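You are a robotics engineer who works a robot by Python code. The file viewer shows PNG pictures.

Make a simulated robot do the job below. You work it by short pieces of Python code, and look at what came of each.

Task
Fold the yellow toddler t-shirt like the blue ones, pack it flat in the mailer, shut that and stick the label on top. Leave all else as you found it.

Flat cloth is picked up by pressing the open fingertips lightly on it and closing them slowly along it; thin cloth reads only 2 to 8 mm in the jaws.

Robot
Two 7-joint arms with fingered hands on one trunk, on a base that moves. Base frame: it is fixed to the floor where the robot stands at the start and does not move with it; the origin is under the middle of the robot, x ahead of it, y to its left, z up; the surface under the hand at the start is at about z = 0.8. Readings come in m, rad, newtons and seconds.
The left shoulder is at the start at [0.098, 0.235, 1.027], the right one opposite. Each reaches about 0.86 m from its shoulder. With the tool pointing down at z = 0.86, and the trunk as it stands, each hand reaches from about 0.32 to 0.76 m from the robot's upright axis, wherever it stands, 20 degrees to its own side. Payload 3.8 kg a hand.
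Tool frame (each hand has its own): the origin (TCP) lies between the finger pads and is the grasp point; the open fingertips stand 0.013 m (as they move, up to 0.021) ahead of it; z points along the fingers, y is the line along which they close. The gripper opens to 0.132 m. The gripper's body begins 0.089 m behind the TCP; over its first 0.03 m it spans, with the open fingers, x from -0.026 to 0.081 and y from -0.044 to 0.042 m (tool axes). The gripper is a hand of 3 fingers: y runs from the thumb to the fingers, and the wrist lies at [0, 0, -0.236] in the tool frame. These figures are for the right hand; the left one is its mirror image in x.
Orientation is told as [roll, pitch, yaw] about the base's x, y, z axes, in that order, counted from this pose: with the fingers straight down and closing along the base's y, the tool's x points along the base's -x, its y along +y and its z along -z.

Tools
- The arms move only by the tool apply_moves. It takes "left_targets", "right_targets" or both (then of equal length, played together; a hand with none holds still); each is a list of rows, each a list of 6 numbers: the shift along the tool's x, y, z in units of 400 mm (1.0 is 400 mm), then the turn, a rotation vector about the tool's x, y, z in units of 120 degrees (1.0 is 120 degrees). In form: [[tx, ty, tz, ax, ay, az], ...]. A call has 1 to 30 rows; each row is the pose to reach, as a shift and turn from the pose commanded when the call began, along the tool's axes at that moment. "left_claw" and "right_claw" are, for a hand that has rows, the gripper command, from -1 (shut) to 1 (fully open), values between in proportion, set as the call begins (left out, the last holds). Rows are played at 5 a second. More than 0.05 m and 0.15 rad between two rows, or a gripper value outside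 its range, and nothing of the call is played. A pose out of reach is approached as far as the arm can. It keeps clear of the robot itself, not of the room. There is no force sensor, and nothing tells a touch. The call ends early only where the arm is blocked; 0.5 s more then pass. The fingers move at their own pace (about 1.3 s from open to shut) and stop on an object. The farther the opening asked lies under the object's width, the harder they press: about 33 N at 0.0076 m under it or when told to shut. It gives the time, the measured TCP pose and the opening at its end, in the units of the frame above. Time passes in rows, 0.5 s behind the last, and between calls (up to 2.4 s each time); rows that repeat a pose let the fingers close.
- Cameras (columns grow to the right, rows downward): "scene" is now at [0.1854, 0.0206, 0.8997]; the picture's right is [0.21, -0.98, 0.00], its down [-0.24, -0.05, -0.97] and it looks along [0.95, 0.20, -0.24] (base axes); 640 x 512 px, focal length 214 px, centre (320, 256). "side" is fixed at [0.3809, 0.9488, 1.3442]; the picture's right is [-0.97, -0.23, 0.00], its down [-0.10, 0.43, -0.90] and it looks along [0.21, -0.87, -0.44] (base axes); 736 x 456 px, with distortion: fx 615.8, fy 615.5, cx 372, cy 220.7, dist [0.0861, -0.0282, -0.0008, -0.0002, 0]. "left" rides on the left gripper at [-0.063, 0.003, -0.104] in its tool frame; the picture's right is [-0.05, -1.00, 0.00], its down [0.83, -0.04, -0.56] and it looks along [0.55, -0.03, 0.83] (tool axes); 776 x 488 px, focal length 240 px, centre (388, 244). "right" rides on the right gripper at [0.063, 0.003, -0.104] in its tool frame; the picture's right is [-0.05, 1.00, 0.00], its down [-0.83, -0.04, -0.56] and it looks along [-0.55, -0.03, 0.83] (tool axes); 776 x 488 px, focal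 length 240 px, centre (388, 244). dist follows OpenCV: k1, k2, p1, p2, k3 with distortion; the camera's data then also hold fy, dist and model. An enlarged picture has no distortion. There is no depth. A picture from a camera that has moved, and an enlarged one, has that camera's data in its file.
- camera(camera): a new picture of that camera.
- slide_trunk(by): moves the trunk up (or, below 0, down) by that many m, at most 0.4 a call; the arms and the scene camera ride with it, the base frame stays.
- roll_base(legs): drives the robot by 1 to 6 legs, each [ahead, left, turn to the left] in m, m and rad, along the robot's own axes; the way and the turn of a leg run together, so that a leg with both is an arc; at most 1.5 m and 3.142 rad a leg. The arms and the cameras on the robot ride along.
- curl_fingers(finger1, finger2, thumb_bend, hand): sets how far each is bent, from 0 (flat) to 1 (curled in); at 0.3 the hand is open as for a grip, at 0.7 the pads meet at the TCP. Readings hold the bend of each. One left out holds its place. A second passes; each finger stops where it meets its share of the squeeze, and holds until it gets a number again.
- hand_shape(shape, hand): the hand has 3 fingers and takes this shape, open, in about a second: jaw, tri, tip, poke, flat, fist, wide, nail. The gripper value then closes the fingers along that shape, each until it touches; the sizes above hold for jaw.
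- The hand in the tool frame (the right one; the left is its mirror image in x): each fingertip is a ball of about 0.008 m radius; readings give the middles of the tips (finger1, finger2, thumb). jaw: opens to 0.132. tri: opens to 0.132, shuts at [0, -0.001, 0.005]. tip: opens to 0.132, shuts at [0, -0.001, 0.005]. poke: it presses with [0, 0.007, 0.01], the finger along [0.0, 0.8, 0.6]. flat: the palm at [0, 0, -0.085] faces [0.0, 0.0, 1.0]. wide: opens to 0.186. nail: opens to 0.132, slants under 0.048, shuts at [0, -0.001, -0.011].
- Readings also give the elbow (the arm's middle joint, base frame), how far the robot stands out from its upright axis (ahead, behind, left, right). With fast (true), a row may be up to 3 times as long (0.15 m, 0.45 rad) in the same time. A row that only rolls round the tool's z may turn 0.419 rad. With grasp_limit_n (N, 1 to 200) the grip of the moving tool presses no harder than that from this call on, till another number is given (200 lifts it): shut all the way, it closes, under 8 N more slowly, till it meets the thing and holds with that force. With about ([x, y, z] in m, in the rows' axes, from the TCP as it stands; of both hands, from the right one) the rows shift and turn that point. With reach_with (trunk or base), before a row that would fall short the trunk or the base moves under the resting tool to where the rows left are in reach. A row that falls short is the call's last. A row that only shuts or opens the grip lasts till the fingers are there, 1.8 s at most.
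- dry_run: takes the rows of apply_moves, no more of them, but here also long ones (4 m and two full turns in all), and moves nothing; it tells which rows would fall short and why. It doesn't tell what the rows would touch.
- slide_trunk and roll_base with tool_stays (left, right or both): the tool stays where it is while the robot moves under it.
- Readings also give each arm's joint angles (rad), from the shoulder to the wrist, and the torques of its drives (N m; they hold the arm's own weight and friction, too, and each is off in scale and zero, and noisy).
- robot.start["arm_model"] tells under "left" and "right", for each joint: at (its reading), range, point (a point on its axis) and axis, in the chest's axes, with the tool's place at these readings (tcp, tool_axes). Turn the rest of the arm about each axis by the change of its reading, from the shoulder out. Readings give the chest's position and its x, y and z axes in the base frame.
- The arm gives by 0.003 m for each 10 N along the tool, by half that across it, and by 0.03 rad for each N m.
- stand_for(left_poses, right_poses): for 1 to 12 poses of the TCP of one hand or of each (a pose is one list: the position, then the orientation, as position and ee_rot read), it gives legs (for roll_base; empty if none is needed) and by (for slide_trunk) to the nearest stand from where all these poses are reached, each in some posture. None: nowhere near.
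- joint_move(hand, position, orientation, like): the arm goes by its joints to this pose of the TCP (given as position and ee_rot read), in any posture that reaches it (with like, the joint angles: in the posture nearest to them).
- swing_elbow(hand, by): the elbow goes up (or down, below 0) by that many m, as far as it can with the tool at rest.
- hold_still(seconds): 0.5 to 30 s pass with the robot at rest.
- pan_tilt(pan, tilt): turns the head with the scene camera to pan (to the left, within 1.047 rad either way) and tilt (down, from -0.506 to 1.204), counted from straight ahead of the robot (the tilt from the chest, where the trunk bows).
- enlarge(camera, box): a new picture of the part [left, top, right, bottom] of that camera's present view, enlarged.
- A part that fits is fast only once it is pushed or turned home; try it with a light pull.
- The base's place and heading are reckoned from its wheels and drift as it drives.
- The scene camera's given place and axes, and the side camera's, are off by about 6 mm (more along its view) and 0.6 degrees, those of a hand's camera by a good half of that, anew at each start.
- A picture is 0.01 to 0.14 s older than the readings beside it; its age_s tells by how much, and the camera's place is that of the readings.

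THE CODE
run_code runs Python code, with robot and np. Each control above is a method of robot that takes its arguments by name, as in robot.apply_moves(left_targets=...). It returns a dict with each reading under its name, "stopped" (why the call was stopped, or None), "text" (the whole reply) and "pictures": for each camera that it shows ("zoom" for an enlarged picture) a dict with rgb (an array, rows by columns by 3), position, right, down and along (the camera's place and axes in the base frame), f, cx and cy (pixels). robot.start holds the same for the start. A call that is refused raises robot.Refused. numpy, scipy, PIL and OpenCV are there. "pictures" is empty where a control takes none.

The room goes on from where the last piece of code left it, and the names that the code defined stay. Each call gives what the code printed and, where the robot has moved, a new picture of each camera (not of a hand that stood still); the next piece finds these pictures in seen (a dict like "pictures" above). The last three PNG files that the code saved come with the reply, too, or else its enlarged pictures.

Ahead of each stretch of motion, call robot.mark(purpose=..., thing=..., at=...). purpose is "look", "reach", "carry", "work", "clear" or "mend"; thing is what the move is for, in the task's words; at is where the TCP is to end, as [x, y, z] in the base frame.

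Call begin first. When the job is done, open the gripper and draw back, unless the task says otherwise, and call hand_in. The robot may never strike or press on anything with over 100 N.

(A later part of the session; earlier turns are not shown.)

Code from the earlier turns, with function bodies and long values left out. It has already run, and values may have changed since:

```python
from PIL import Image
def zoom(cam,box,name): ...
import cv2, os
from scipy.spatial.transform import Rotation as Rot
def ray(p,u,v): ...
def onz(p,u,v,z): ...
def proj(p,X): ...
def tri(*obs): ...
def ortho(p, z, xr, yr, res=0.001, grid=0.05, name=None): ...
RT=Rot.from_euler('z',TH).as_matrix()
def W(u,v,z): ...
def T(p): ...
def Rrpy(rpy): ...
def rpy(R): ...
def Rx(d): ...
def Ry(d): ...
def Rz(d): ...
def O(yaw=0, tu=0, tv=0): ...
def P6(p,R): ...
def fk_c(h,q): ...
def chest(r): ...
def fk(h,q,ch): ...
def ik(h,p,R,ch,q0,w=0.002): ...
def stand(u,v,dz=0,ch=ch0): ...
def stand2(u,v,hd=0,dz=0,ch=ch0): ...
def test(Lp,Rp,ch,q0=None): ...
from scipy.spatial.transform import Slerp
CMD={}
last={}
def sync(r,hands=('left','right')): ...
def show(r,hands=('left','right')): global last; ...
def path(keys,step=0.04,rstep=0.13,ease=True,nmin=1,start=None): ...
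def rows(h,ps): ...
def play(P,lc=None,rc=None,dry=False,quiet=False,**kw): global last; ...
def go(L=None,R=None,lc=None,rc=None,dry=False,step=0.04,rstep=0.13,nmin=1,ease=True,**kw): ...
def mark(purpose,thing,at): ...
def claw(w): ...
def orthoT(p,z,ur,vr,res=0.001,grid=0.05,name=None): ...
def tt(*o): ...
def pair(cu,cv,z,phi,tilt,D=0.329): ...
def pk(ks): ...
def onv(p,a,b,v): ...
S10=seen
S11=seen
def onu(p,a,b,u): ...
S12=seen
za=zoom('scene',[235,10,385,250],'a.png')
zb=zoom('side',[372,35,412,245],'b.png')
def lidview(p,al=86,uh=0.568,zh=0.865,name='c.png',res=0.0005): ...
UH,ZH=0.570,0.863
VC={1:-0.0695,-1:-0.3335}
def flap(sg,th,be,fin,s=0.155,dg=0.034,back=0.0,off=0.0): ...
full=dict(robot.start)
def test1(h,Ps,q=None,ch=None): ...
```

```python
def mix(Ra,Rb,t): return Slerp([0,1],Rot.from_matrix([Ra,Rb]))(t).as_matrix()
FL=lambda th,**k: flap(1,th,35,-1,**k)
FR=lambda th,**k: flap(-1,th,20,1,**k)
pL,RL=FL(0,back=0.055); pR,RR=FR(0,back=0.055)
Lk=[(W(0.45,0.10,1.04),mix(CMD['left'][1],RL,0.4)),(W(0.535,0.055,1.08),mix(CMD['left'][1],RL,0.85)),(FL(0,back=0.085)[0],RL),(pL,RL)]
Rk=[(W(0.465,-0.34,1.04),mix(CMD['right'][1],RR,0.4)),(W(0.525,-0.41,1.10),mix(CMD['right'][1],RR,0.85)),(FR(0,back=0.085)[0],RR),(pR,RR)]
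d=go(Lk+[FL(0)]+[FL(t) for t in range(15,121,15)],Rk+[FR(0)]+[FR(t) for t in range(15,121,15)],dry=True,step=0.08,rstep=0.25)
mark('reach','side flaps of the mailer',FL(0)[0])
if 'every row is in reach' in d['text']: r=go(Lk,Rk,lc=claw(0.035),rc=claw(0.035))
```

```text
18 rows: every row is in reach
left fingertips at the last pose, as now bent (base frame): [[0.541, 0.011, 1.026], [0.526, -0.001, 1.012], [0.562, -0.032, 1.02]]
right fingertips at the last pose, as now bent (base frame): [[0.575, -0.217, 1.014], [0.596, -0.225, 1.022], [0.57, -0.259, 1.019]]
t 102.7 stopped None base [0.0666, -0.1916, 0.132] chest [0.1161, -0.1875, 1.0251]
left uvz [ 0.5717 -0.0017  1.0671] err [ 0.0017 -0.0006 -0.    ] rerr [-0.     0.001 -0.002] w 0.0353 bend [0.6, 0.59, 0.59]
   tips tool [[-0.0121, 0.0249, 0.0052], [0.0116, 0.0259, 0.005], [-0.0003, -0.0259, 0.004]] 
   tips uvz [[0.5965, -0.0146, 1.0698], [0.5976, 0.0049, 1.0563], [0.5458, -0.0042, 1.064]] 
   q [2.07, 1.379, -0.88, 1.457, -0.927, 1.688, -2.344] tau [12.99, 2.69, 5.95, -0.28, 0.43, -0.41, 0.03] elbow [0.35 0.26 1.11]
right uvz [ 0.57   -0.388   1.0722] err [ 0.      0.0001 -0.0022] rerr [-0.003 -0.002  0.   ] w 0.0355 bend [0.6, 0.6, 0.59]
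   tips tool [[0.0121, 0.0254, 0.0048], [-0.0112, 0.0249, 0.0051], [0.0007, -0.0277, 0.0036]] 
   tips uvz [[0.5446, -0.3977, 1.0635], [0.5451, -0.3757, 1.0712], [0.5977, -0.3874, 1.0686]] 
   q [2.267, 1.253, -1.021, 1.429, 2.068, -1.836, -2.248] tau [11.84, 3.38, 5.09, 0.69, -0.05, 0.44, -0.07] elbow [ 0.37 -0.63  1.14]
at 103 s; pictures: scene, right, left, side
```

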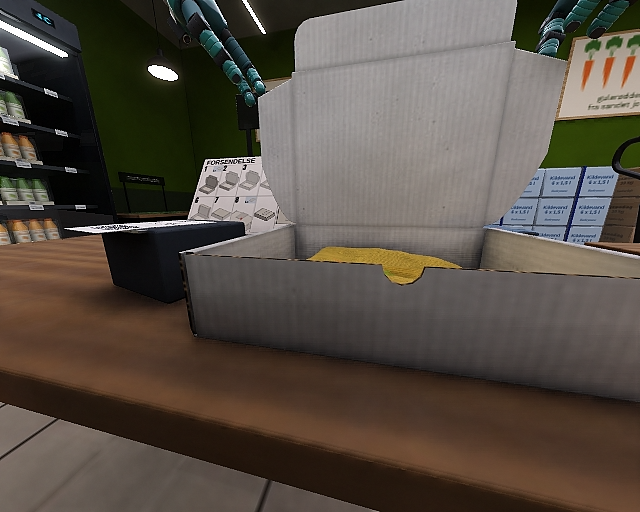

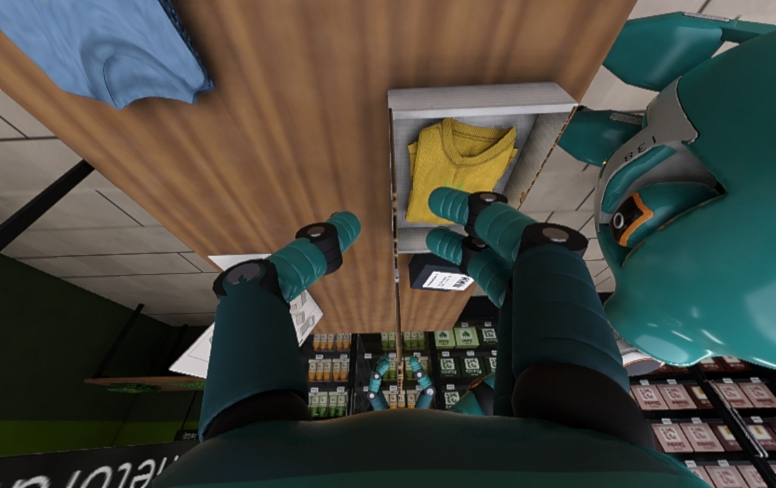

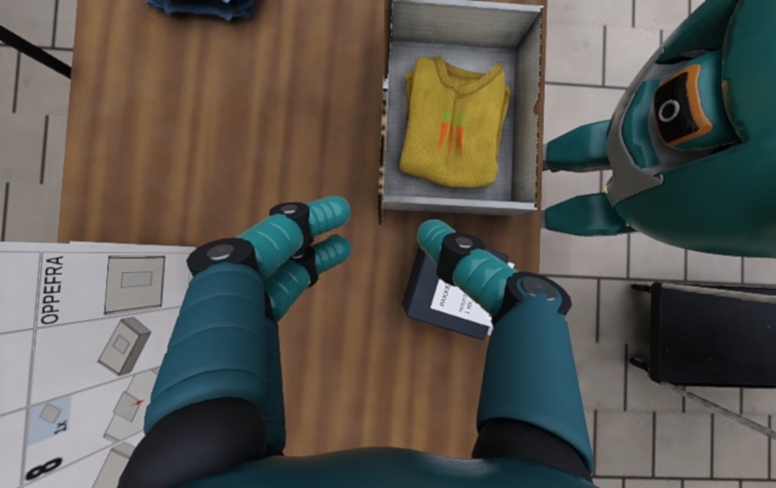

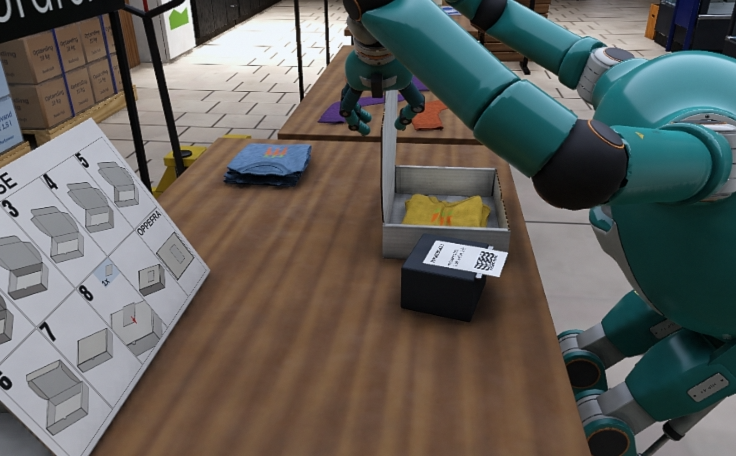

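```python
S13=seen
zl=zoom('left',[300,0,640,240],'a.png')
zr=zoom('right',[0,0,260,160],'b.png')
orthoT(zl,0.83,(0.33,0.61),(-0.36,-0.03),0.0004,grid=0.02,name='c.png')
print('BL outer',T(onz(S13['left'],381,210,0.864)).round(4),'FL',T(onz(S13['left'],537,208,0.864)).round(4),'FR',T(onz(S13['left'],546,7,0.864)).round(4))
print('BR',T(onz(S13['right'],390,108,0.864)).round(4),'FR',T(onz(S13['right'],578,104,0.864)).round(4))
print('flapL top',tt((S13['left'],380,224),(S13['scene'],258,98)),T(onz(S13['left'],380,224,1.044)).round(4))
```

```text
BL outer [ 0.5748 -0.0461  0.864 ] FL [ 0.3592 -0.0586  0.864 ] FR [ 0.3535 -0.3444  0.864 ]
BR [ 0.566  -0.3554  0.864 ] FR [ 0.3542 -0.3477  0.864 ]
flapL top (array([ 0.5748, -0.0083,  1.0557]), [0.0017, 0.0017]) [ 0.5742 -0.008   1.044 ]
at 103 s; pictures: a.png, b.png, c.png
```

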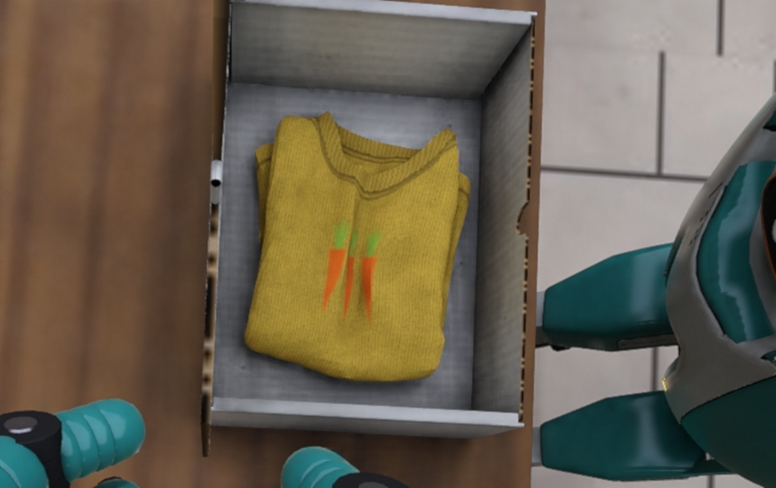

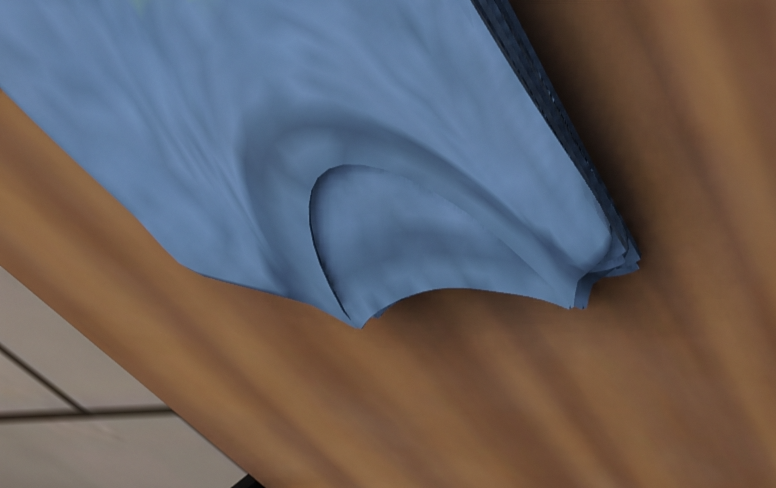

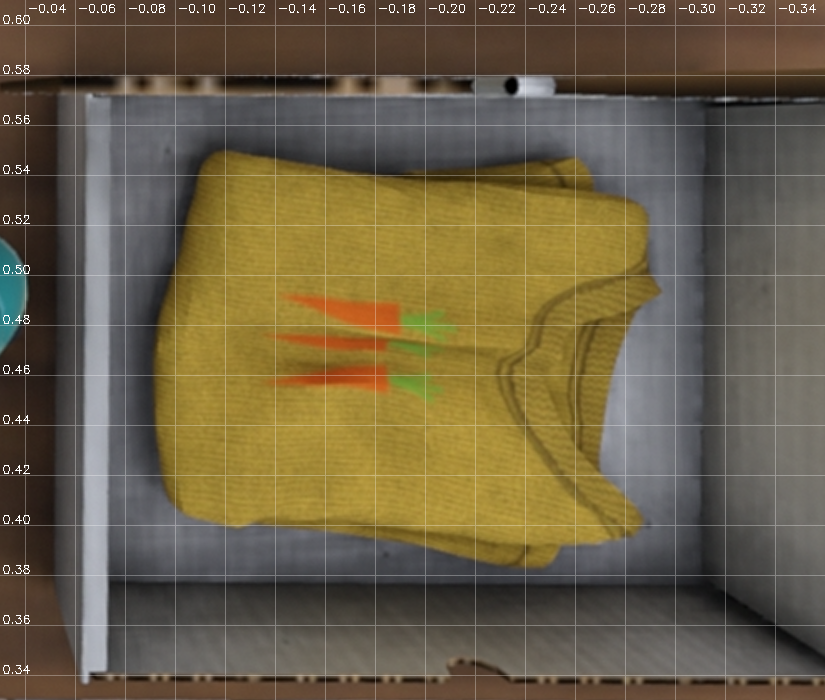

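```python
UHs={1:0.572,-1:0.5685}; VC={1:-0.0685,-1:-0.3342}
def flap(sg,th,be,fin,s=0.155,dg=0.034,back=0.0,off=0.0):
    t=np.radians(th);b=np.radians(be)
    d=np.array([-np.sin(t),sg*np.cos(t),0]); m=np.array([-np.cos(t),-sg*np.sin(t),0])
    z=-(np.cos(b)*np.array([0,0,1.])+np.sin(b)*d); y=fin*m; x=np.cross(y,z)
    p=np.array([UHs[sg],VC[sg],ZH+s])+dg*d-(0.005+back)*z+off*m
    return RT@p,RT@np.stack([x,y,z],1)
r=go([FL(0)],[FR(0)],step=0.02,quiet=True)
mark('work','side flaps of the mailer',FL(115)[0])
r=play({'left':[FL(0)]*4,'right':[FR(0)]*4},lc=-1,rc=-1,grasp_limit_n=10)
```

```text
t 106.2 stopped None base [0.0666, -0.1916, 0.132] chest [0.1161, -0.1876, 1.0251]
left uvz [ 0.5726 -0.0313  1.0235] err [0.0006 0.0003 0.0014] rerr [-0.     0.001 -0.002] w 0.0007 bend [0.7, 0.7, 0.7]
   tips tool [[-0.0125, 0.0072, 0.0043], [0.0118, 0.0073, 0.0047], [-0.0002, -0.0076, 0.0043]] 
   tips uvz [[0.5798, -0.044, 1.0271], [0.58, -0.0244, 1.0129], [0.565, -0.0339, 1.0201]] 
   q [1.981, 1.361, -0.887, 1.574, -0.963, 1.557, -2.309] tau [13.63, 2.79, 5.97, -1.04, 0.28, -0.34, 0.02] elbow [0.35 0.26 1.09]
right uvz [ 0.5679 -0.3691  1.0204] err [-0.0006  0.0008 -0.0023] rerr [-0.004 -0.001  0.001] w 0.0008 bend [0.71, 0.71, 0.69]
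   tips tool [[0.0117, 0.0058, 0.0049], [-0.0122, 0.0062, 0.0038], [-0.0003, -0.0099, 0.0041]] 
   tips uvz [[0.5621, -0.3784, 1.0118], [0.5617, -0.3563, 1.0209], [0.5778, -0.3674, 1.0167]] 
   q [2.154, 1.267, -1.014, 1.578, 2.037, -1.709, -2.196] tau [12.56, 3.64, 5.63, 0.04, -0.05, 0.27, -0.09] elbow [ 0.38 -0.64  1.12]
at 106 s; pictures: scene, right, left, side
```

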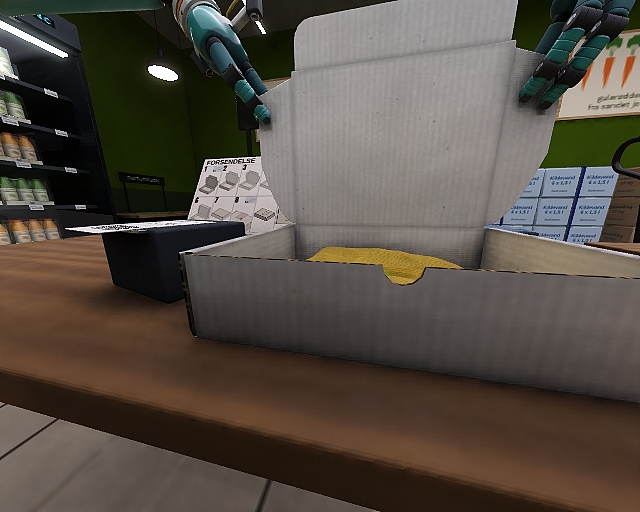

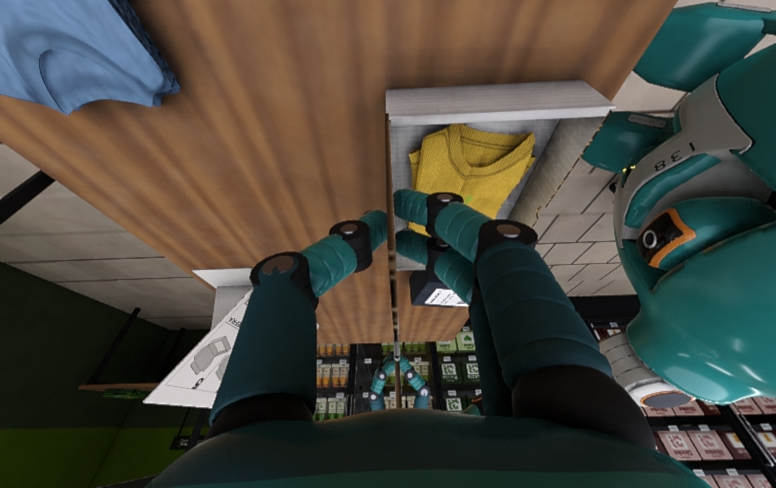

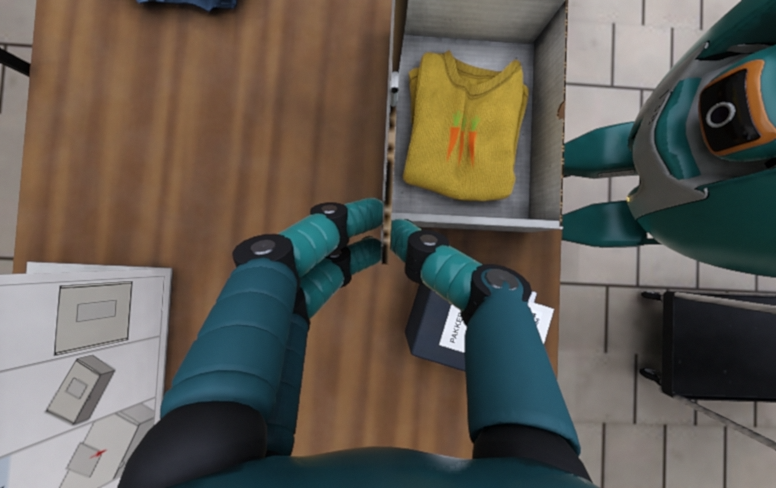

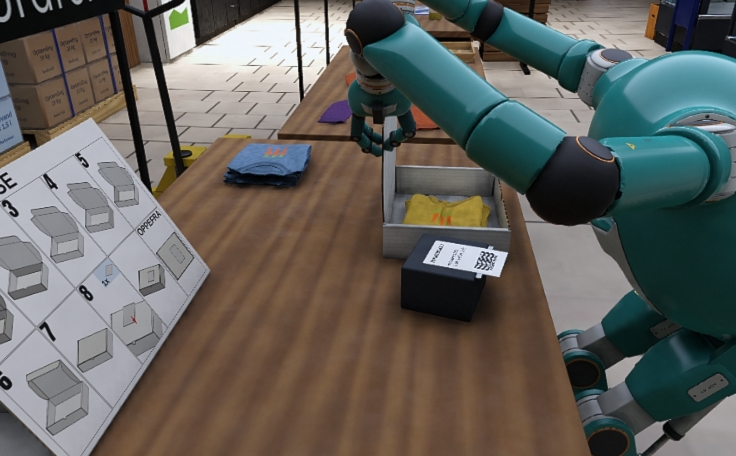

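```python
ths=[4,10,17,24,31,38,45,52,59,65,70]
r=play({'left':[FL(t) for t in ths],'right':[FR(t) for t in ths]})
```

```text
t 108.9 stopped None base [0.0666, -0.1916, 0.132] chest [0.1159, -0.1877, 1.0251]
left uvz [ 0.5379 -0.0555  1.0249] err [0.0006 0.0004 0.0028] rerr [-0.004 -0.006  0.004] w 0.0008 bend [0.7, 0.7, 0.71]
   tips tool [[-0.0113, 0.0082, 0.0052], [0.0123, 0.0084, 0.0047], [0.0003, -0.0075, 0.0033]] 
   tips uvz [[0.5522, -0.0519, 1.0272], [0.5339, -0.0452, 1.0139], [0.537, -0.0631, 1.022]] 
   q [2.241, 1.447, -1.038, 2.22, -1.546, 1.461, -0.562] tau [11.01, -1.69, 4.79, -1.99, -0.04, -0.95, 0.02] elbow [0.33 0.27 1.14]
right uvz [ 0.5352 -0.3465  1.0214] err [ 0.0003 -0.0001 -0.0013] rerr [-0.003  0.    -0.005] w 0.0009 bend [0.72, 0.7, 0.69]
   tips tool [[0.0121, 0.0034, 0.0042], [-0.012, 0.0073, 0.0056], [0.0003, -0.0111, 0.0042]] 
   tips uvz [[0.5247, -0.3467, 1.0133], [0.5452, -0.3352, 1.0202], [0.54, -0.3566, 1.0174]] 
   q [2.349, 1.311, -1.152, 1.983, 1.794, -1.625, -0.665] tau [11.15, 1.27, 6.03, -0.5, -0.14, 1.43, 0.05] elbow [ 0.36 -0.64  1.16]
at 109 s; pictures: scene, right, left, side
```

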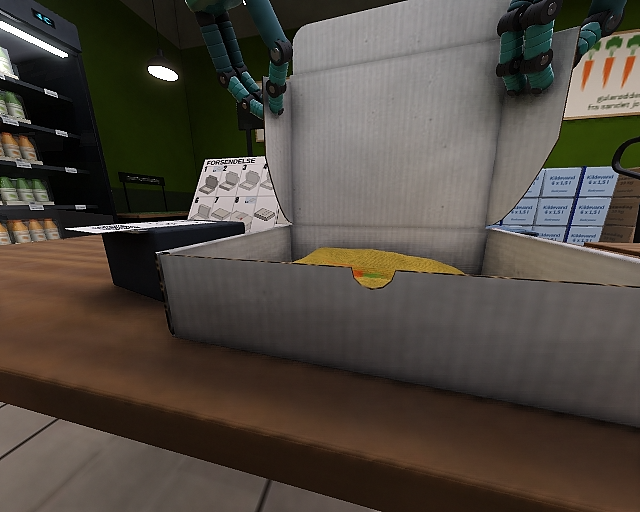

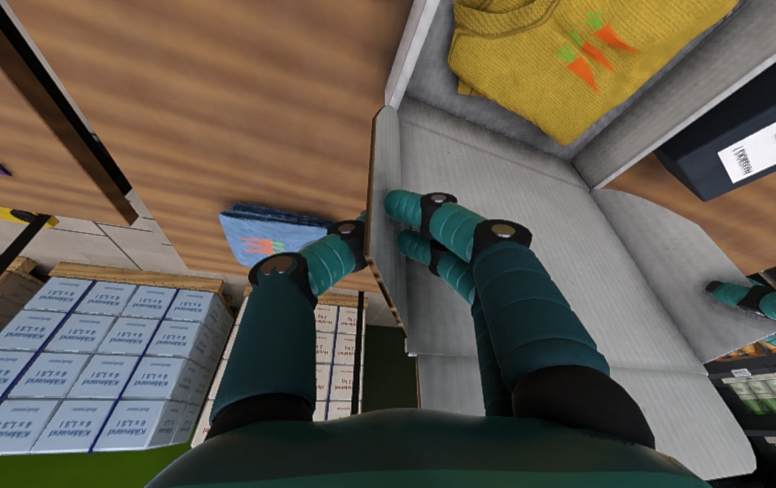

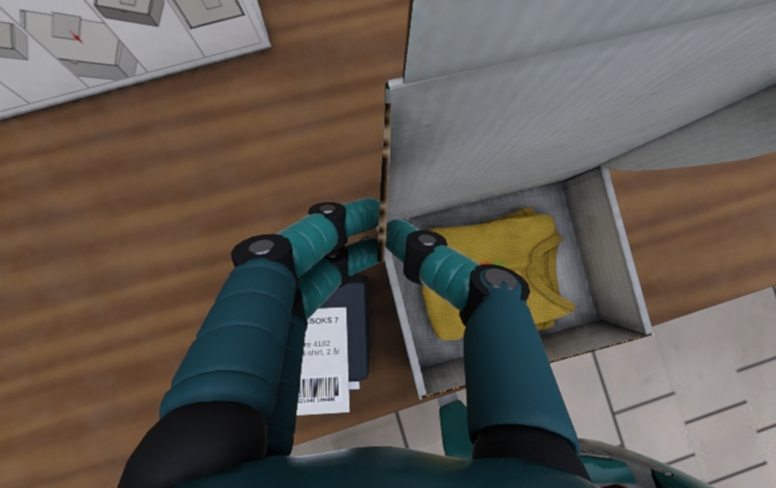

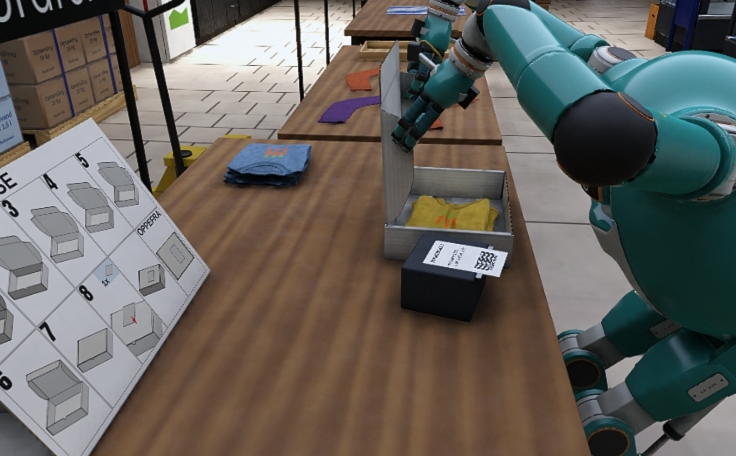

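```python
S14=seen
for n,uv in dict(FL=(420,397),FR=(652,334),BR=(607,166),BL=(386,222)).items(): print(n,T(onz(S14['left'],*uv,0.864)).round(4))
print('lid TL',T(onz(S14['left'],387,83,1.071)).round(4),'flapL tip',T(onz(S14['left'],381,261,1.044)).round(4))
print('lid TR',tt((S14['right'],408,354),(S14['scene'],516,38)),T(onz(S14['right'],408,354,1.071)).round(4),'flapR tip',T(onz(S14['right'],367,258,1.044)).round(4),tt((S14['right'],367,258),(S14['scene'],580,29)))
print('right cam BR',T(onz(S14['right'],388,104,0.864)).round(4),'BL',T(onz(S14['right'],592,190,0.864)).round(4))
p=zoom('side',[360,30,560,280],'a.png')
```

```text
FL [ 0.3569 -0.0419  0.864 ]
FR [ 0.3395 -0.3291  0.864 ]
BR [ 0.5478 -0.3418  0.864 ]
BL [ 0.5618 -0.0647  0.864 ]
lid TL [ 0.5808 -0.0661  1.071 ] flapL tip [ 0.5272 -0.0475  1.044 ]
lid TR (array([ 0.5497, -0.3338,  1.0749]), [0.0009, 0.0009]) [ 0.5644 -0.3286  1.071 ] flapR tip [ 0.5266 -0.3589  1.044 ] (array([ 0.5091, -0.3635,  1.0547]), [0.0013, 0.0013])
right cam BR [ 0.5418 -0.3426  0.864 ] BL [ 0.5661 -0.0631  0.864 ]
at 109 s; pictures: a.png
```

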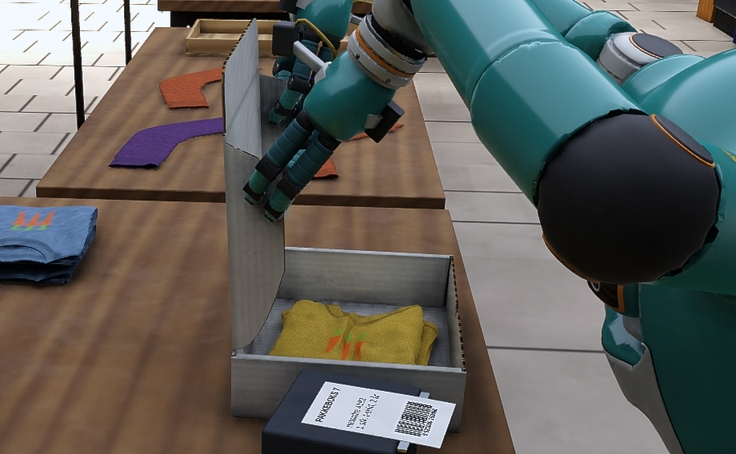

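```python
ths=[74,80,87,94,101,108,114,119,122]
P={'left':[FL(min(t,120)) for t in ths],'right':[FR(t+2) for t in ths]}
d=play(P,dry=True)
if 'every row is in reach' in d['text']: r=play(P,lc=-1,rc=-1,grasp_limit_n=15)
p=zoom('side',[360,30,560,280],'a.png')
```

```text
9 rows: every row is in reach
left fingertips at the last pose, as now bent (base frame): [[0.552, 0.001, 1.026], [0.537, -0.011, 1.012], [0.553, -0.018, 1.021]]
right fingertips at the last pose, as now bent (base frame): [[0.569, -0.231, 1.015], [0.591, -0.236, 1.022], [0.573, -0.248, 1.019]]
t 111.4 stopped None base [0.0665, -0.1916, 0.132] chest [0.1159, -0.1876, 1.0251]
left uvz [ 0.54   -0.0857  1.0236] err [-0.0001  0.0013  0.0015] rerr [-0.005 -0.006  0.005] w 0.0004 bend [0.71, 0.7, 0.71]
   tips tool [[-0.0117, 0.0062, 0.0053], [0.0123, 0.0084, 0.0047], [0.0003, -0.0075, 0.0033]] 
   tips uvz [[0.5477, -0.0739, 1.026], [0.5294, -0.0822, 1.0126], [0.5452, -0.0913, 1.0208]] 
   q [2.609, 1.018, -1.45, 2.009, -1.552, 1.82, 0.433] tau [12.62, -0.91, 5.34, -1.86, 0.25, -0.78, 0.11] elbow [0.39 0.14 1.21]
right uvz [ 0.5388 -0.313   1.023 ] err [-0.0001  0.0012  0.0003] rerr [-0.007 -0.006  0.01 ] w 0.0 bend [0.72, 0.71, 0.69]
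   tips tool [[0.0121, 0.0034, 0.0042], [-0.0116, 0.0065, 0.0047], [-0.0008, -0.0097, 0.0043]] 
   tips uvz [[0.5324, -0.3048, 1.0148], [0.5528, -0.3145, 1.0226], [0.5353, -0.3224, 1.0193]] 
   q [2.548, 1.025, -1.377, 1.827, 1.77, -1.819, 0.344] tau [12.84, 2.62, 6.08, -1.64, -0.7, 1.05, 0.28] elbow [ 0.39 -0.55  1.2 ]
at 111 s; pictures: scene, right, left, side, a.png
```

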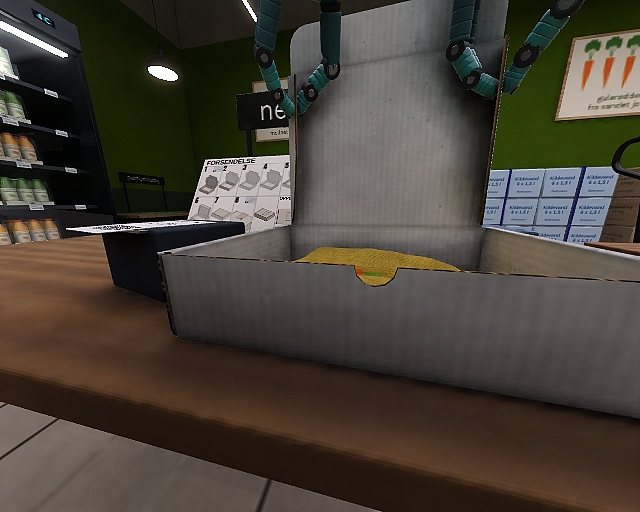

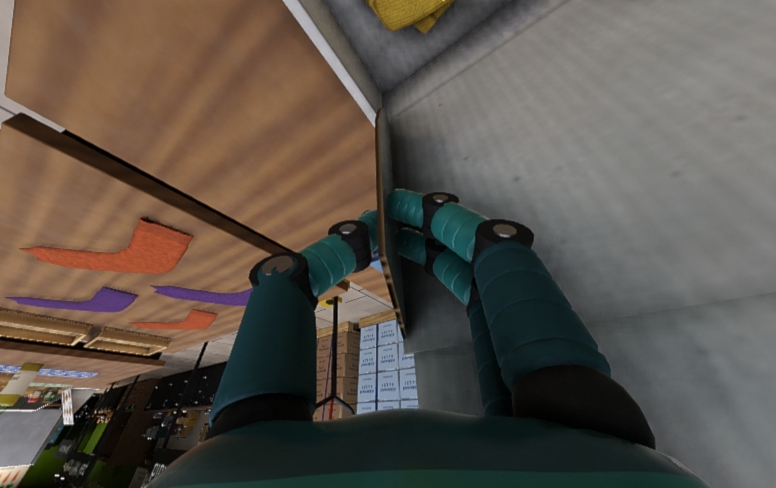

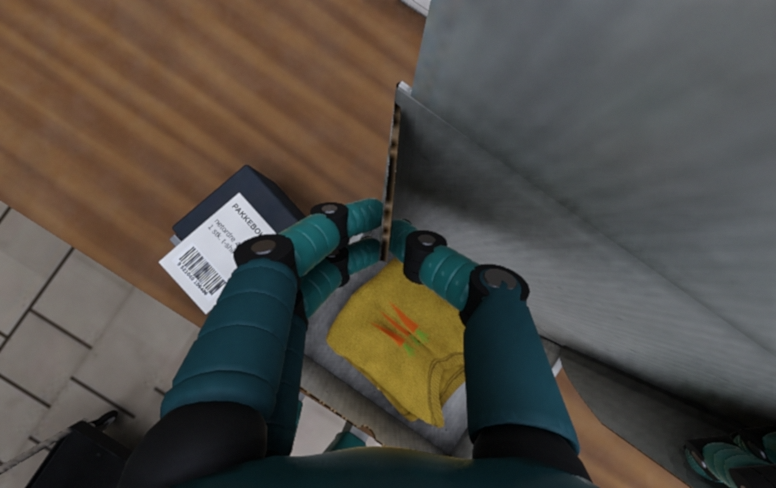

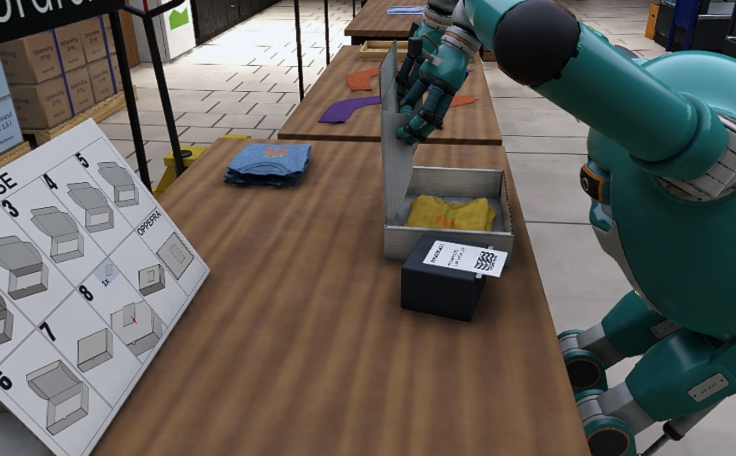

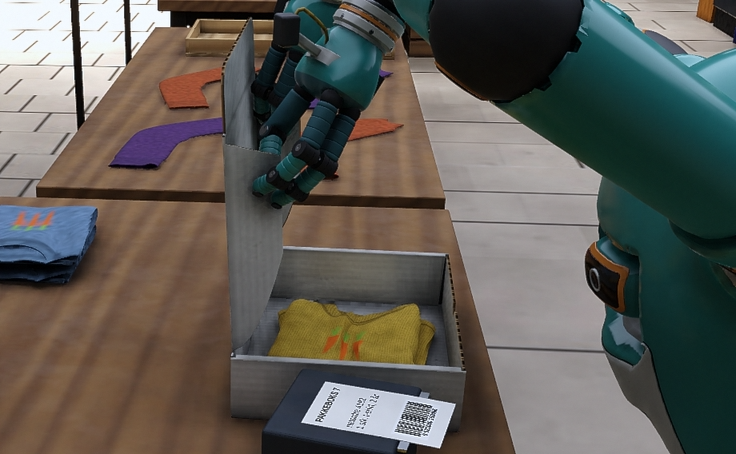

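```python
ths=[115,109,103,100]
r=play({'left':[FL(t) for t in ths],'right':[FR(t) for t in ths]},lc=claw(0.03),rc=claw(0.03))
p=zoom('side',[360,30,560,280],'a.png')
```

```text
Traceback (most recent call last):
  File "code66", line 2, in <module>
    r=play({'left':[FL(t) for t in ths],'right':[FR(t) for t in ths]},lc=claw(0.03),rc=claw(0.03))
  File "code12", line 37, in play
    r=robot.apply_moves(**a,**kw)
Refused: row 1 steps farther than a row can; nothing moved
at 111 s; pictures: scene, side
```

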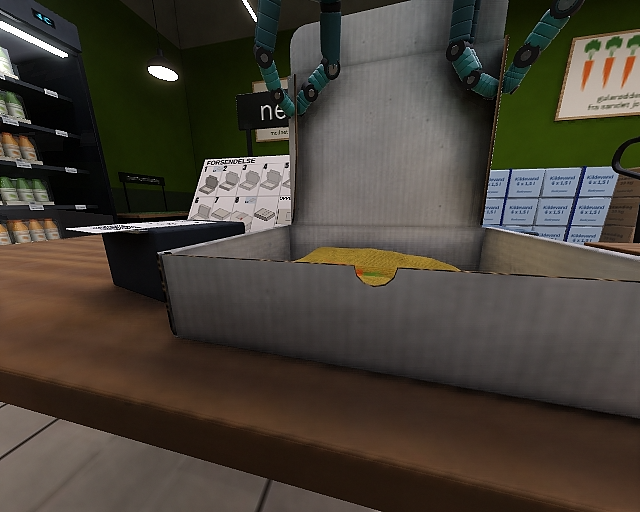

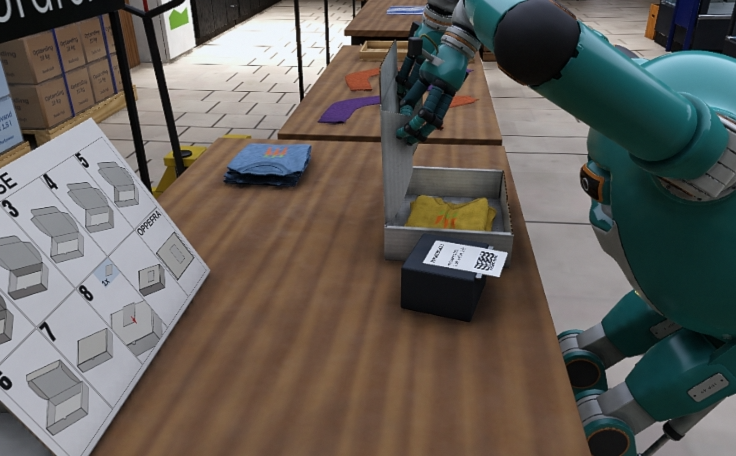

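```python
r=play({'left':[FL(t) for t in (115,109,103,100)],'right':[FR(t) for t in (118,111,104,100)]},lc=claw(0.03),rc=claw(0.03))
p=zoom('side',[360,30,560,280],'a.png')
```

```text
t 112.7 stopped None base [0.0666, -0.1916, 0.132] chest [0.1161, -0.1876, 1.0251]
left uvz [ 0.5375 -0.075   1.023 ] err [ 0.0018 -0.0001  0.0009] rerr [-0.004 -0.002  0.001] w 0.0352 bend [0.61, 0.57, 0.61]
   tips tool [[-0.0123, 0.0245, 0.0049], [0.0123, 0.0302, 0.003], [-0.0002, -0.0237, 0.0046]] 
   tips uvz [[0.5459, -0.0487, 1.026], [0.524, -0.0468, 1.0134], [0.5444, -0.0979, 1.0194]] 
   q [2.55, 1.199, -1.365, 2.162, -1.597, 1.669, 0.103] tau [12.4, -0.69, 5.11, -3.43, -0.35, 0.06, 0.05] elbow [0.37 0.2  1.19]
right uvz [ 0.5321 -0.328   1.0214] err [-0.0012  0.     -0.0013] rerr [ 0.002 -0.002 -0.003] w 0.0372 bend [0.61, 0.61, 0.56]
   tips tool [[0.0122, 0.0222, 0.0047], [-0.0116, 0.0226, 0.0048], [0.0007, -0.0301, 0.0029]] 
   tips uvz [[0.5263, -0.3043, 1.0129], [0.5484, -0.3079, 1.0209], [0.5271, -0.3576, 1.0184]] 
   q [2.477, 1.162, -1.279, 1.955, 1.752, -1.73, -0.049] tau [11.12, 2.76, 5.03, -1.2, -0.62, 0.25, -0.14] elbow [ 0.38 -0.59  1.18]
at 113 s; pictures: scene, right, left, side, a.png
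```

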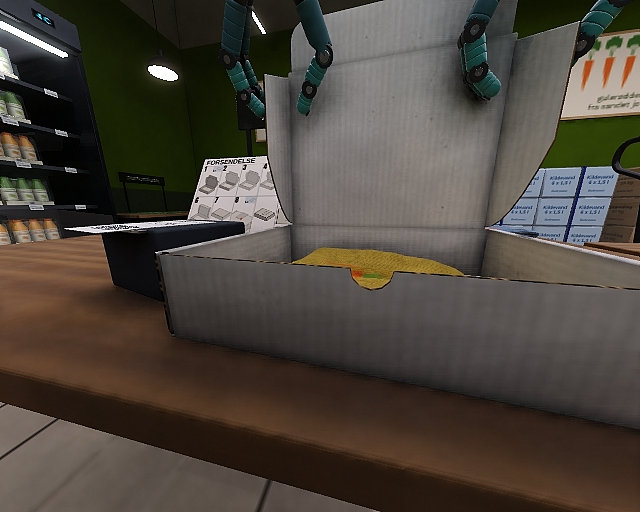

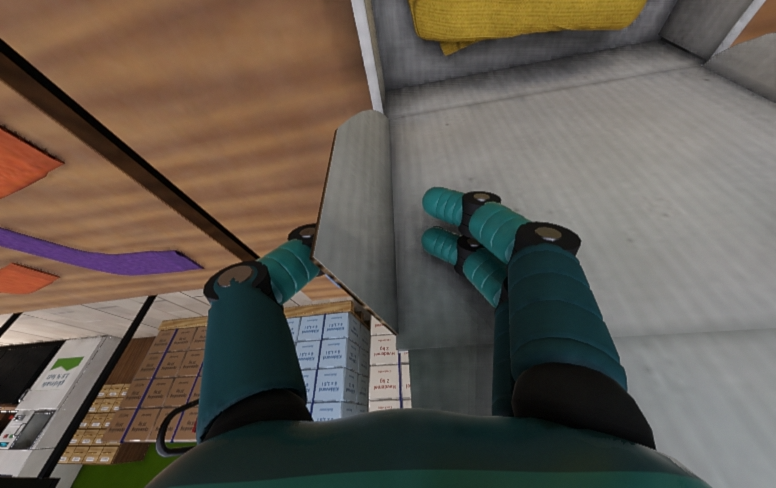

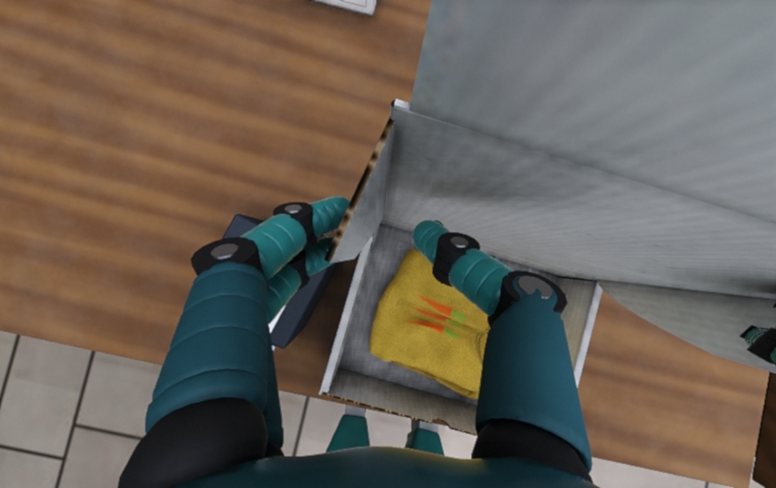

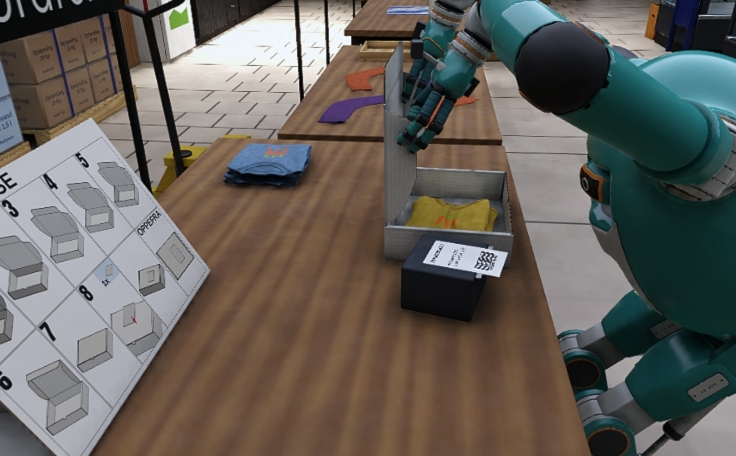

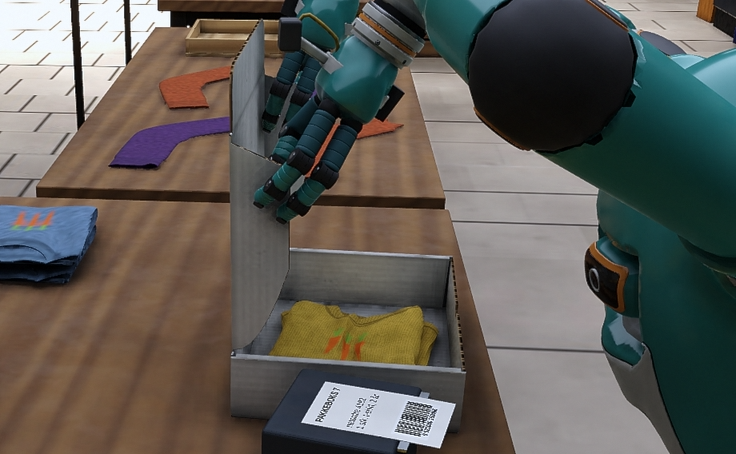

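```python
S15=seen
def ang(a,b): d=np.array(b)-np.array(a); return round(float(np.degrees(np.arctan2(d[1],d[0]))),1)
for n,uv in dict(FL=(320,394),BR=(602,283),BL=(374,232)).items(): print(n,T(onz(S15['left'],*uv,0.864)).round(4))
a=T(onz(S15['left'],392,120,1.063)); b=T(onz(S15['left'],328,261,1.044)); print('left crease',a.round(4),'tip',b.round(4),ang(a,b))
X=tri((S15['right'],398,334),(S15['scene'],517,39))[0];Y=tri((S15['right'],312,257),(S15['scene'],581,21))[0]; print('right crease',T(X),'tip',T(Y),ang(T(X),T(Y)))
print('right cam BR',T(onz(S15['right'],377,111,0.864)).round(4),'BL',T(onz(S15['right'],705,64,0.864)).round(4))
orthoT(S15['left'],0.864,(0.30,0.62),(-0.38,0.0),0.0005,grid=0.02,name='a.png')
orthoT(S15['right'],0.864,(0.40,0.62),(-0.40,0.0),0.0005,grid=0.02,name='b.png');
```

```text
FL [ 0.3523 -0.0419  0.864 ]
BR [ 0.5469 -0.3397  0.864 ]
BL [ 0.546  -0.0609  0.864 ]
left crease [ 0.5713 -0.0667  1.063 ] tip [ 0.5182 -0.0526  1.044 ] 165.2
right crease [ 0.5369848  -0.32629614  1.0679    ] tip [ 0.49695869 -0.35028593  1.0516    ] -149.1
right cam BR [ 0.542  -0.3372  0.864 ] BL [ 0.5685 -0.0646  0.864 ]
at 113 s; pictures: a.png, b.png
```

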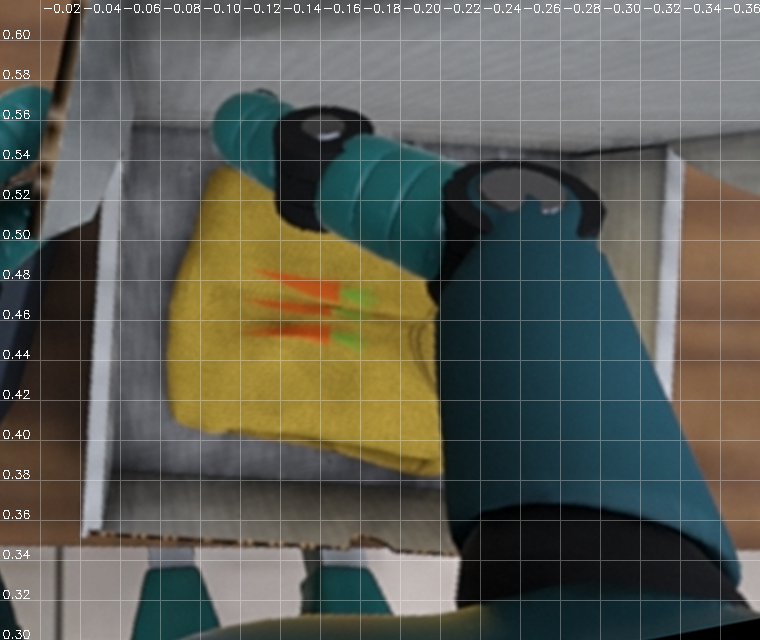

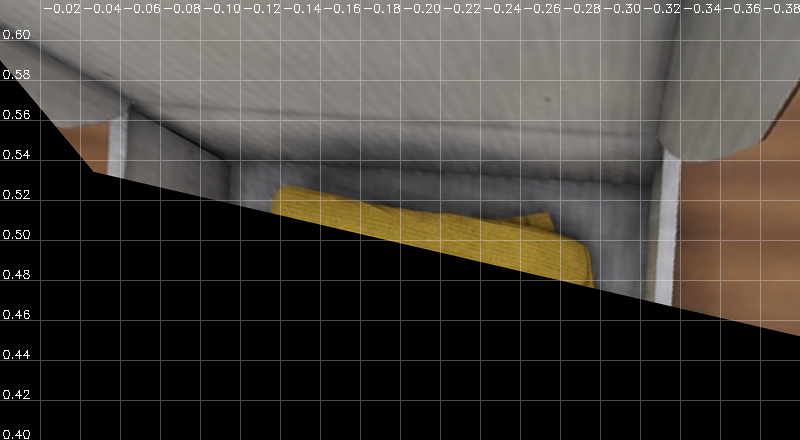

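```python
r=play({'left':[FL(100)]*2},lc=claw(0.062))
S16=seen
```

```text
t 114.0 stopped None base [0.0665, -0.1916, 0.132] chest [0.116, -0.1875, 1.0251]
left uvz [ 0.5371 -0.0747  1.0231] err [0.0014 0.0002 0.001 ] rerr [-0.003 -0.002  0.004] w 0.0624 bend [0.52, 0.51, 0.51]
   tips tool [[-0.0119, 0.0382, 0.0048], [0.0124, 0.0395, 0.0052], [0.0001, -0.0401, 0.0044]] 
   tips uvz [[0.5426, -0.0349, 1.0259], [0.5231, -0.0371, 1.0116], [0.5467, -0.1137, 1.0196]] 
   q [2.55, 1.199, -1.365, 2.161, -1.595, 1.67, 0.103] tau [12.61, -0.16, 5.46, -2.89, -0.5, -0.2, -0.01] elbow [0.37 0.2  1.19]
at 114 s; pictures: scene, right, left, side
```

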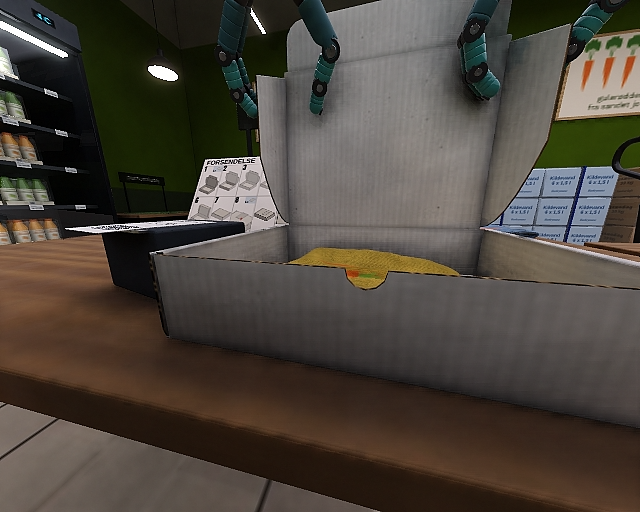

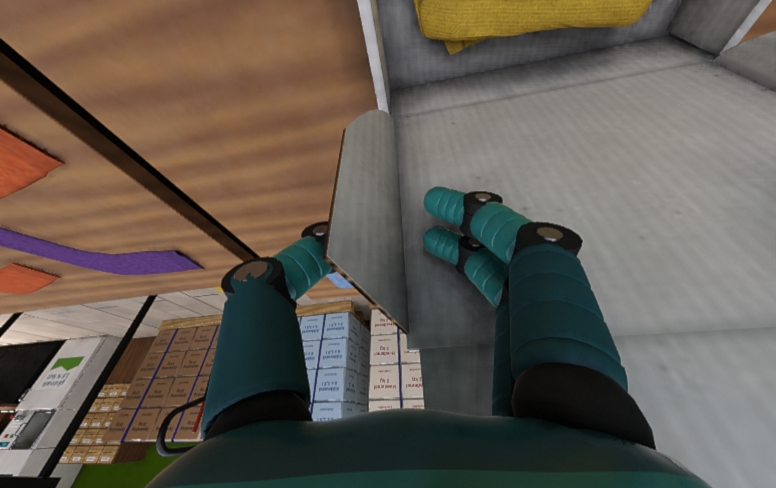

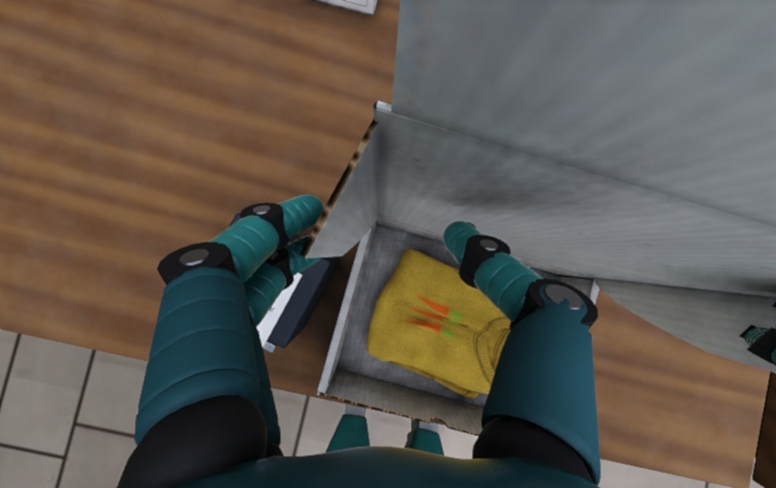

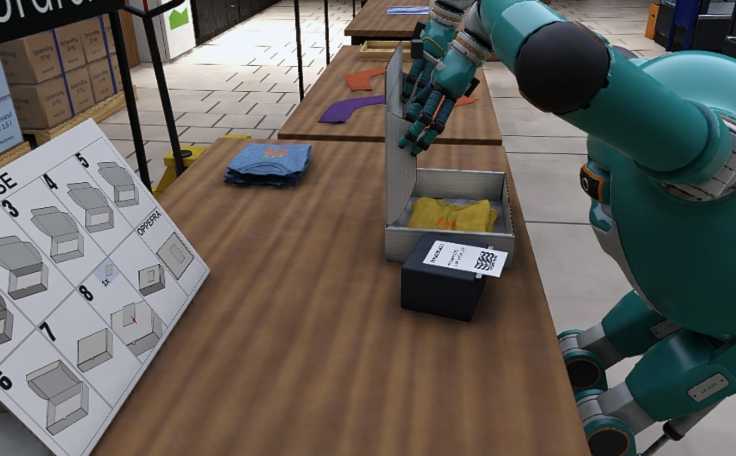

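```python
S16=seen
show(last)
a=T(onz(S16['left'],376,121,1.063)); b=T(onz(S16['left'],306,257,1.044)); print('left crease',a.round(4),'tip',b.round(4),ang(a,b))
z1=zoom('left',[240,90,440,290],'a.png')
z2=zoom('right',[260,90,460,350],'b.png')
for S,pts in ((S15,[(398,334),(312,257),(335,130)]),(S16,[(409,333),(327,259),(344,130)])):
    print([T(onz(S['right'],*uv,z)).round(4) for uv,z in zip(pts,(1.063,1.044,0.953))])
```

```text
t 114.0 stopped None base [0.0665, -0.1916, 0.132] chest [0.116, -0.1875, 1.0251]
left uvz [ 0.5371 -0.0747  1.0231] err [0.0014 0.0002 0.001 ] rerr [-0.003 -0.002  0.004] w 0.0624 bend [0.52, 0.51, 0.51]
   tips tool [[-0.0119, 0.0382, 0.0048], [0.0124, 0.0395, 0.0052], [0.0001, -0.0401, 0.0044]] 
   tips uvz [[0.5426, -0.0349, 1.0259], [0.5231, -0.0371, 1.0116], [0.5467, -0.1137, 1.0196]] 
   q [2.55, 1.199, -1.365, 2.161, -1.595, 1.67, 0.103] tau [12.61, -0.16, 5.46, -2.89, -0.5, -0.2, -0.01] elbow [0.37 0.2  1.19]
right uvz [ 0.5321 -0.328   1.0216] err [-0.0012  0.     -0.0011] rerr [ 0.001 -0.002 -0.003] w 0.0289 bend [0.61, 0.61, 0.62]
   tips tool [[0.0119, 0.0221, 0.0046], [-0.0123, 0.0229, 0.0054], [-0.0005, -0.0244, 0.0051]] 
   tips uvz [[0.5266, -0.3045, 1.0132], [0.5494, -0.3078, 1.0208], [0.53, -0.3524, 1.017]] 
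   q [2.477, 1.162, -1.279, 1.955, 1.752, -1.73, -0.049] tau [11.25, 1.78, 4.87, -1.18, -0.51, 0.26, -0.09] elbow [ 0.38 -0.6   1.18]
left crease [ 0.5695 -0.0612  1.063 ] tip [ 0.5175 -0.0433  1.044 ] 160.9
[array([ 0.5569, -0.3282,  1.063 ]), array([ 0.5098, -0.353 ,  1.044 ]), array([ 0.5073, -0.3533,  0.953 ])]
[array([ 0.5575, -0.3229,  1.063 ]), array([ 0.5129, -0.348 ,  1.044 ]), array([ 0.5086, -0.348 ,  0.953 ])]
at 114 s; pictures: a.png, b.png
```

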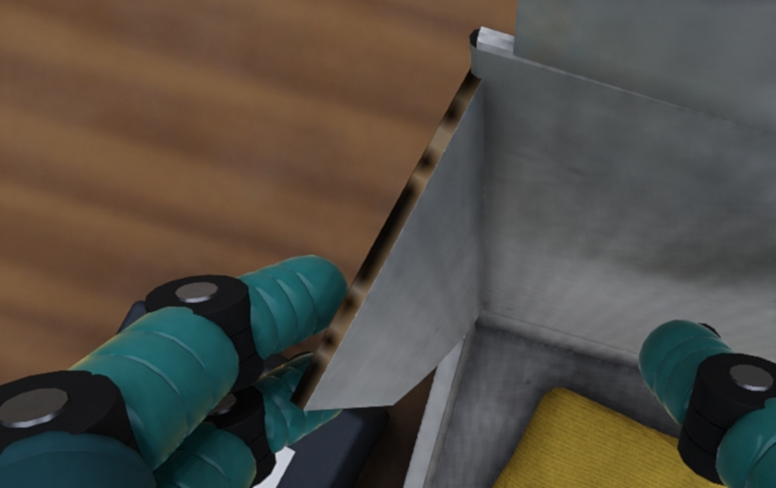

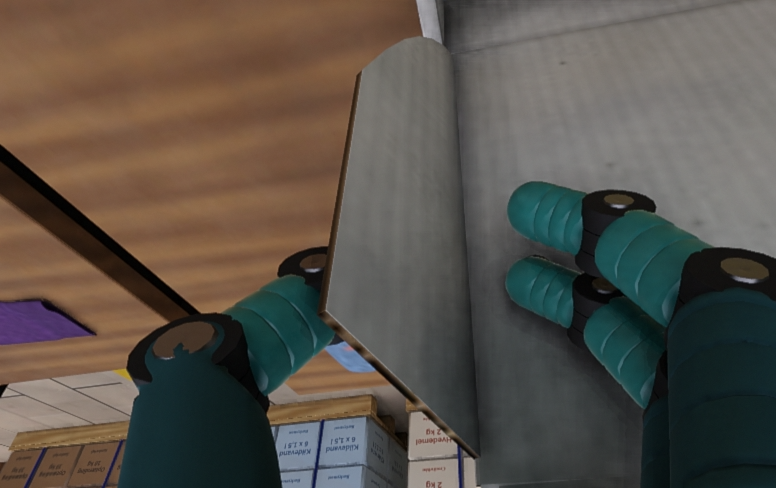

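```python
r=play({'left':[FL(100,off=-0.007),FL(100,off=-0.013)]})
z1=zoom('left',[240,90,460,290],'a.png')
```

```text
t 114.9 stopped None base [0.0666, -0.1916, 0.132] chest [0.116, -0.1876, 1.0251]
left uvz [ 0.5345 -0.0619  1.0228] err [0.0011 0.0002 0.0007] rerr [-0.004 -0.002  0.003] w 0.0614 bend [0.52, 0.52, 0.51]
   tips tool [[-0.0119, 0.0382, 0.0048], [0.0121, 0.038, 0.0048], [0.0001, -0.0401, 0.0044]] 
   tips uvz [[0.5401, -0.0221, 1.0256], [0.5208, -0.0258, 1.0118], [0.5441, -0.101, 1.0193]] 
   q [2.543, 1.243, -1.356, 2.189, -1.593, 1.669, 0.086] tau [11.94, -0.6, 5.09, -2.94, -0.42, 0.12, -0.05] elbow [0.36 0.21 1.19]
at 115 s; pictures: scene, left, side, a.png
```

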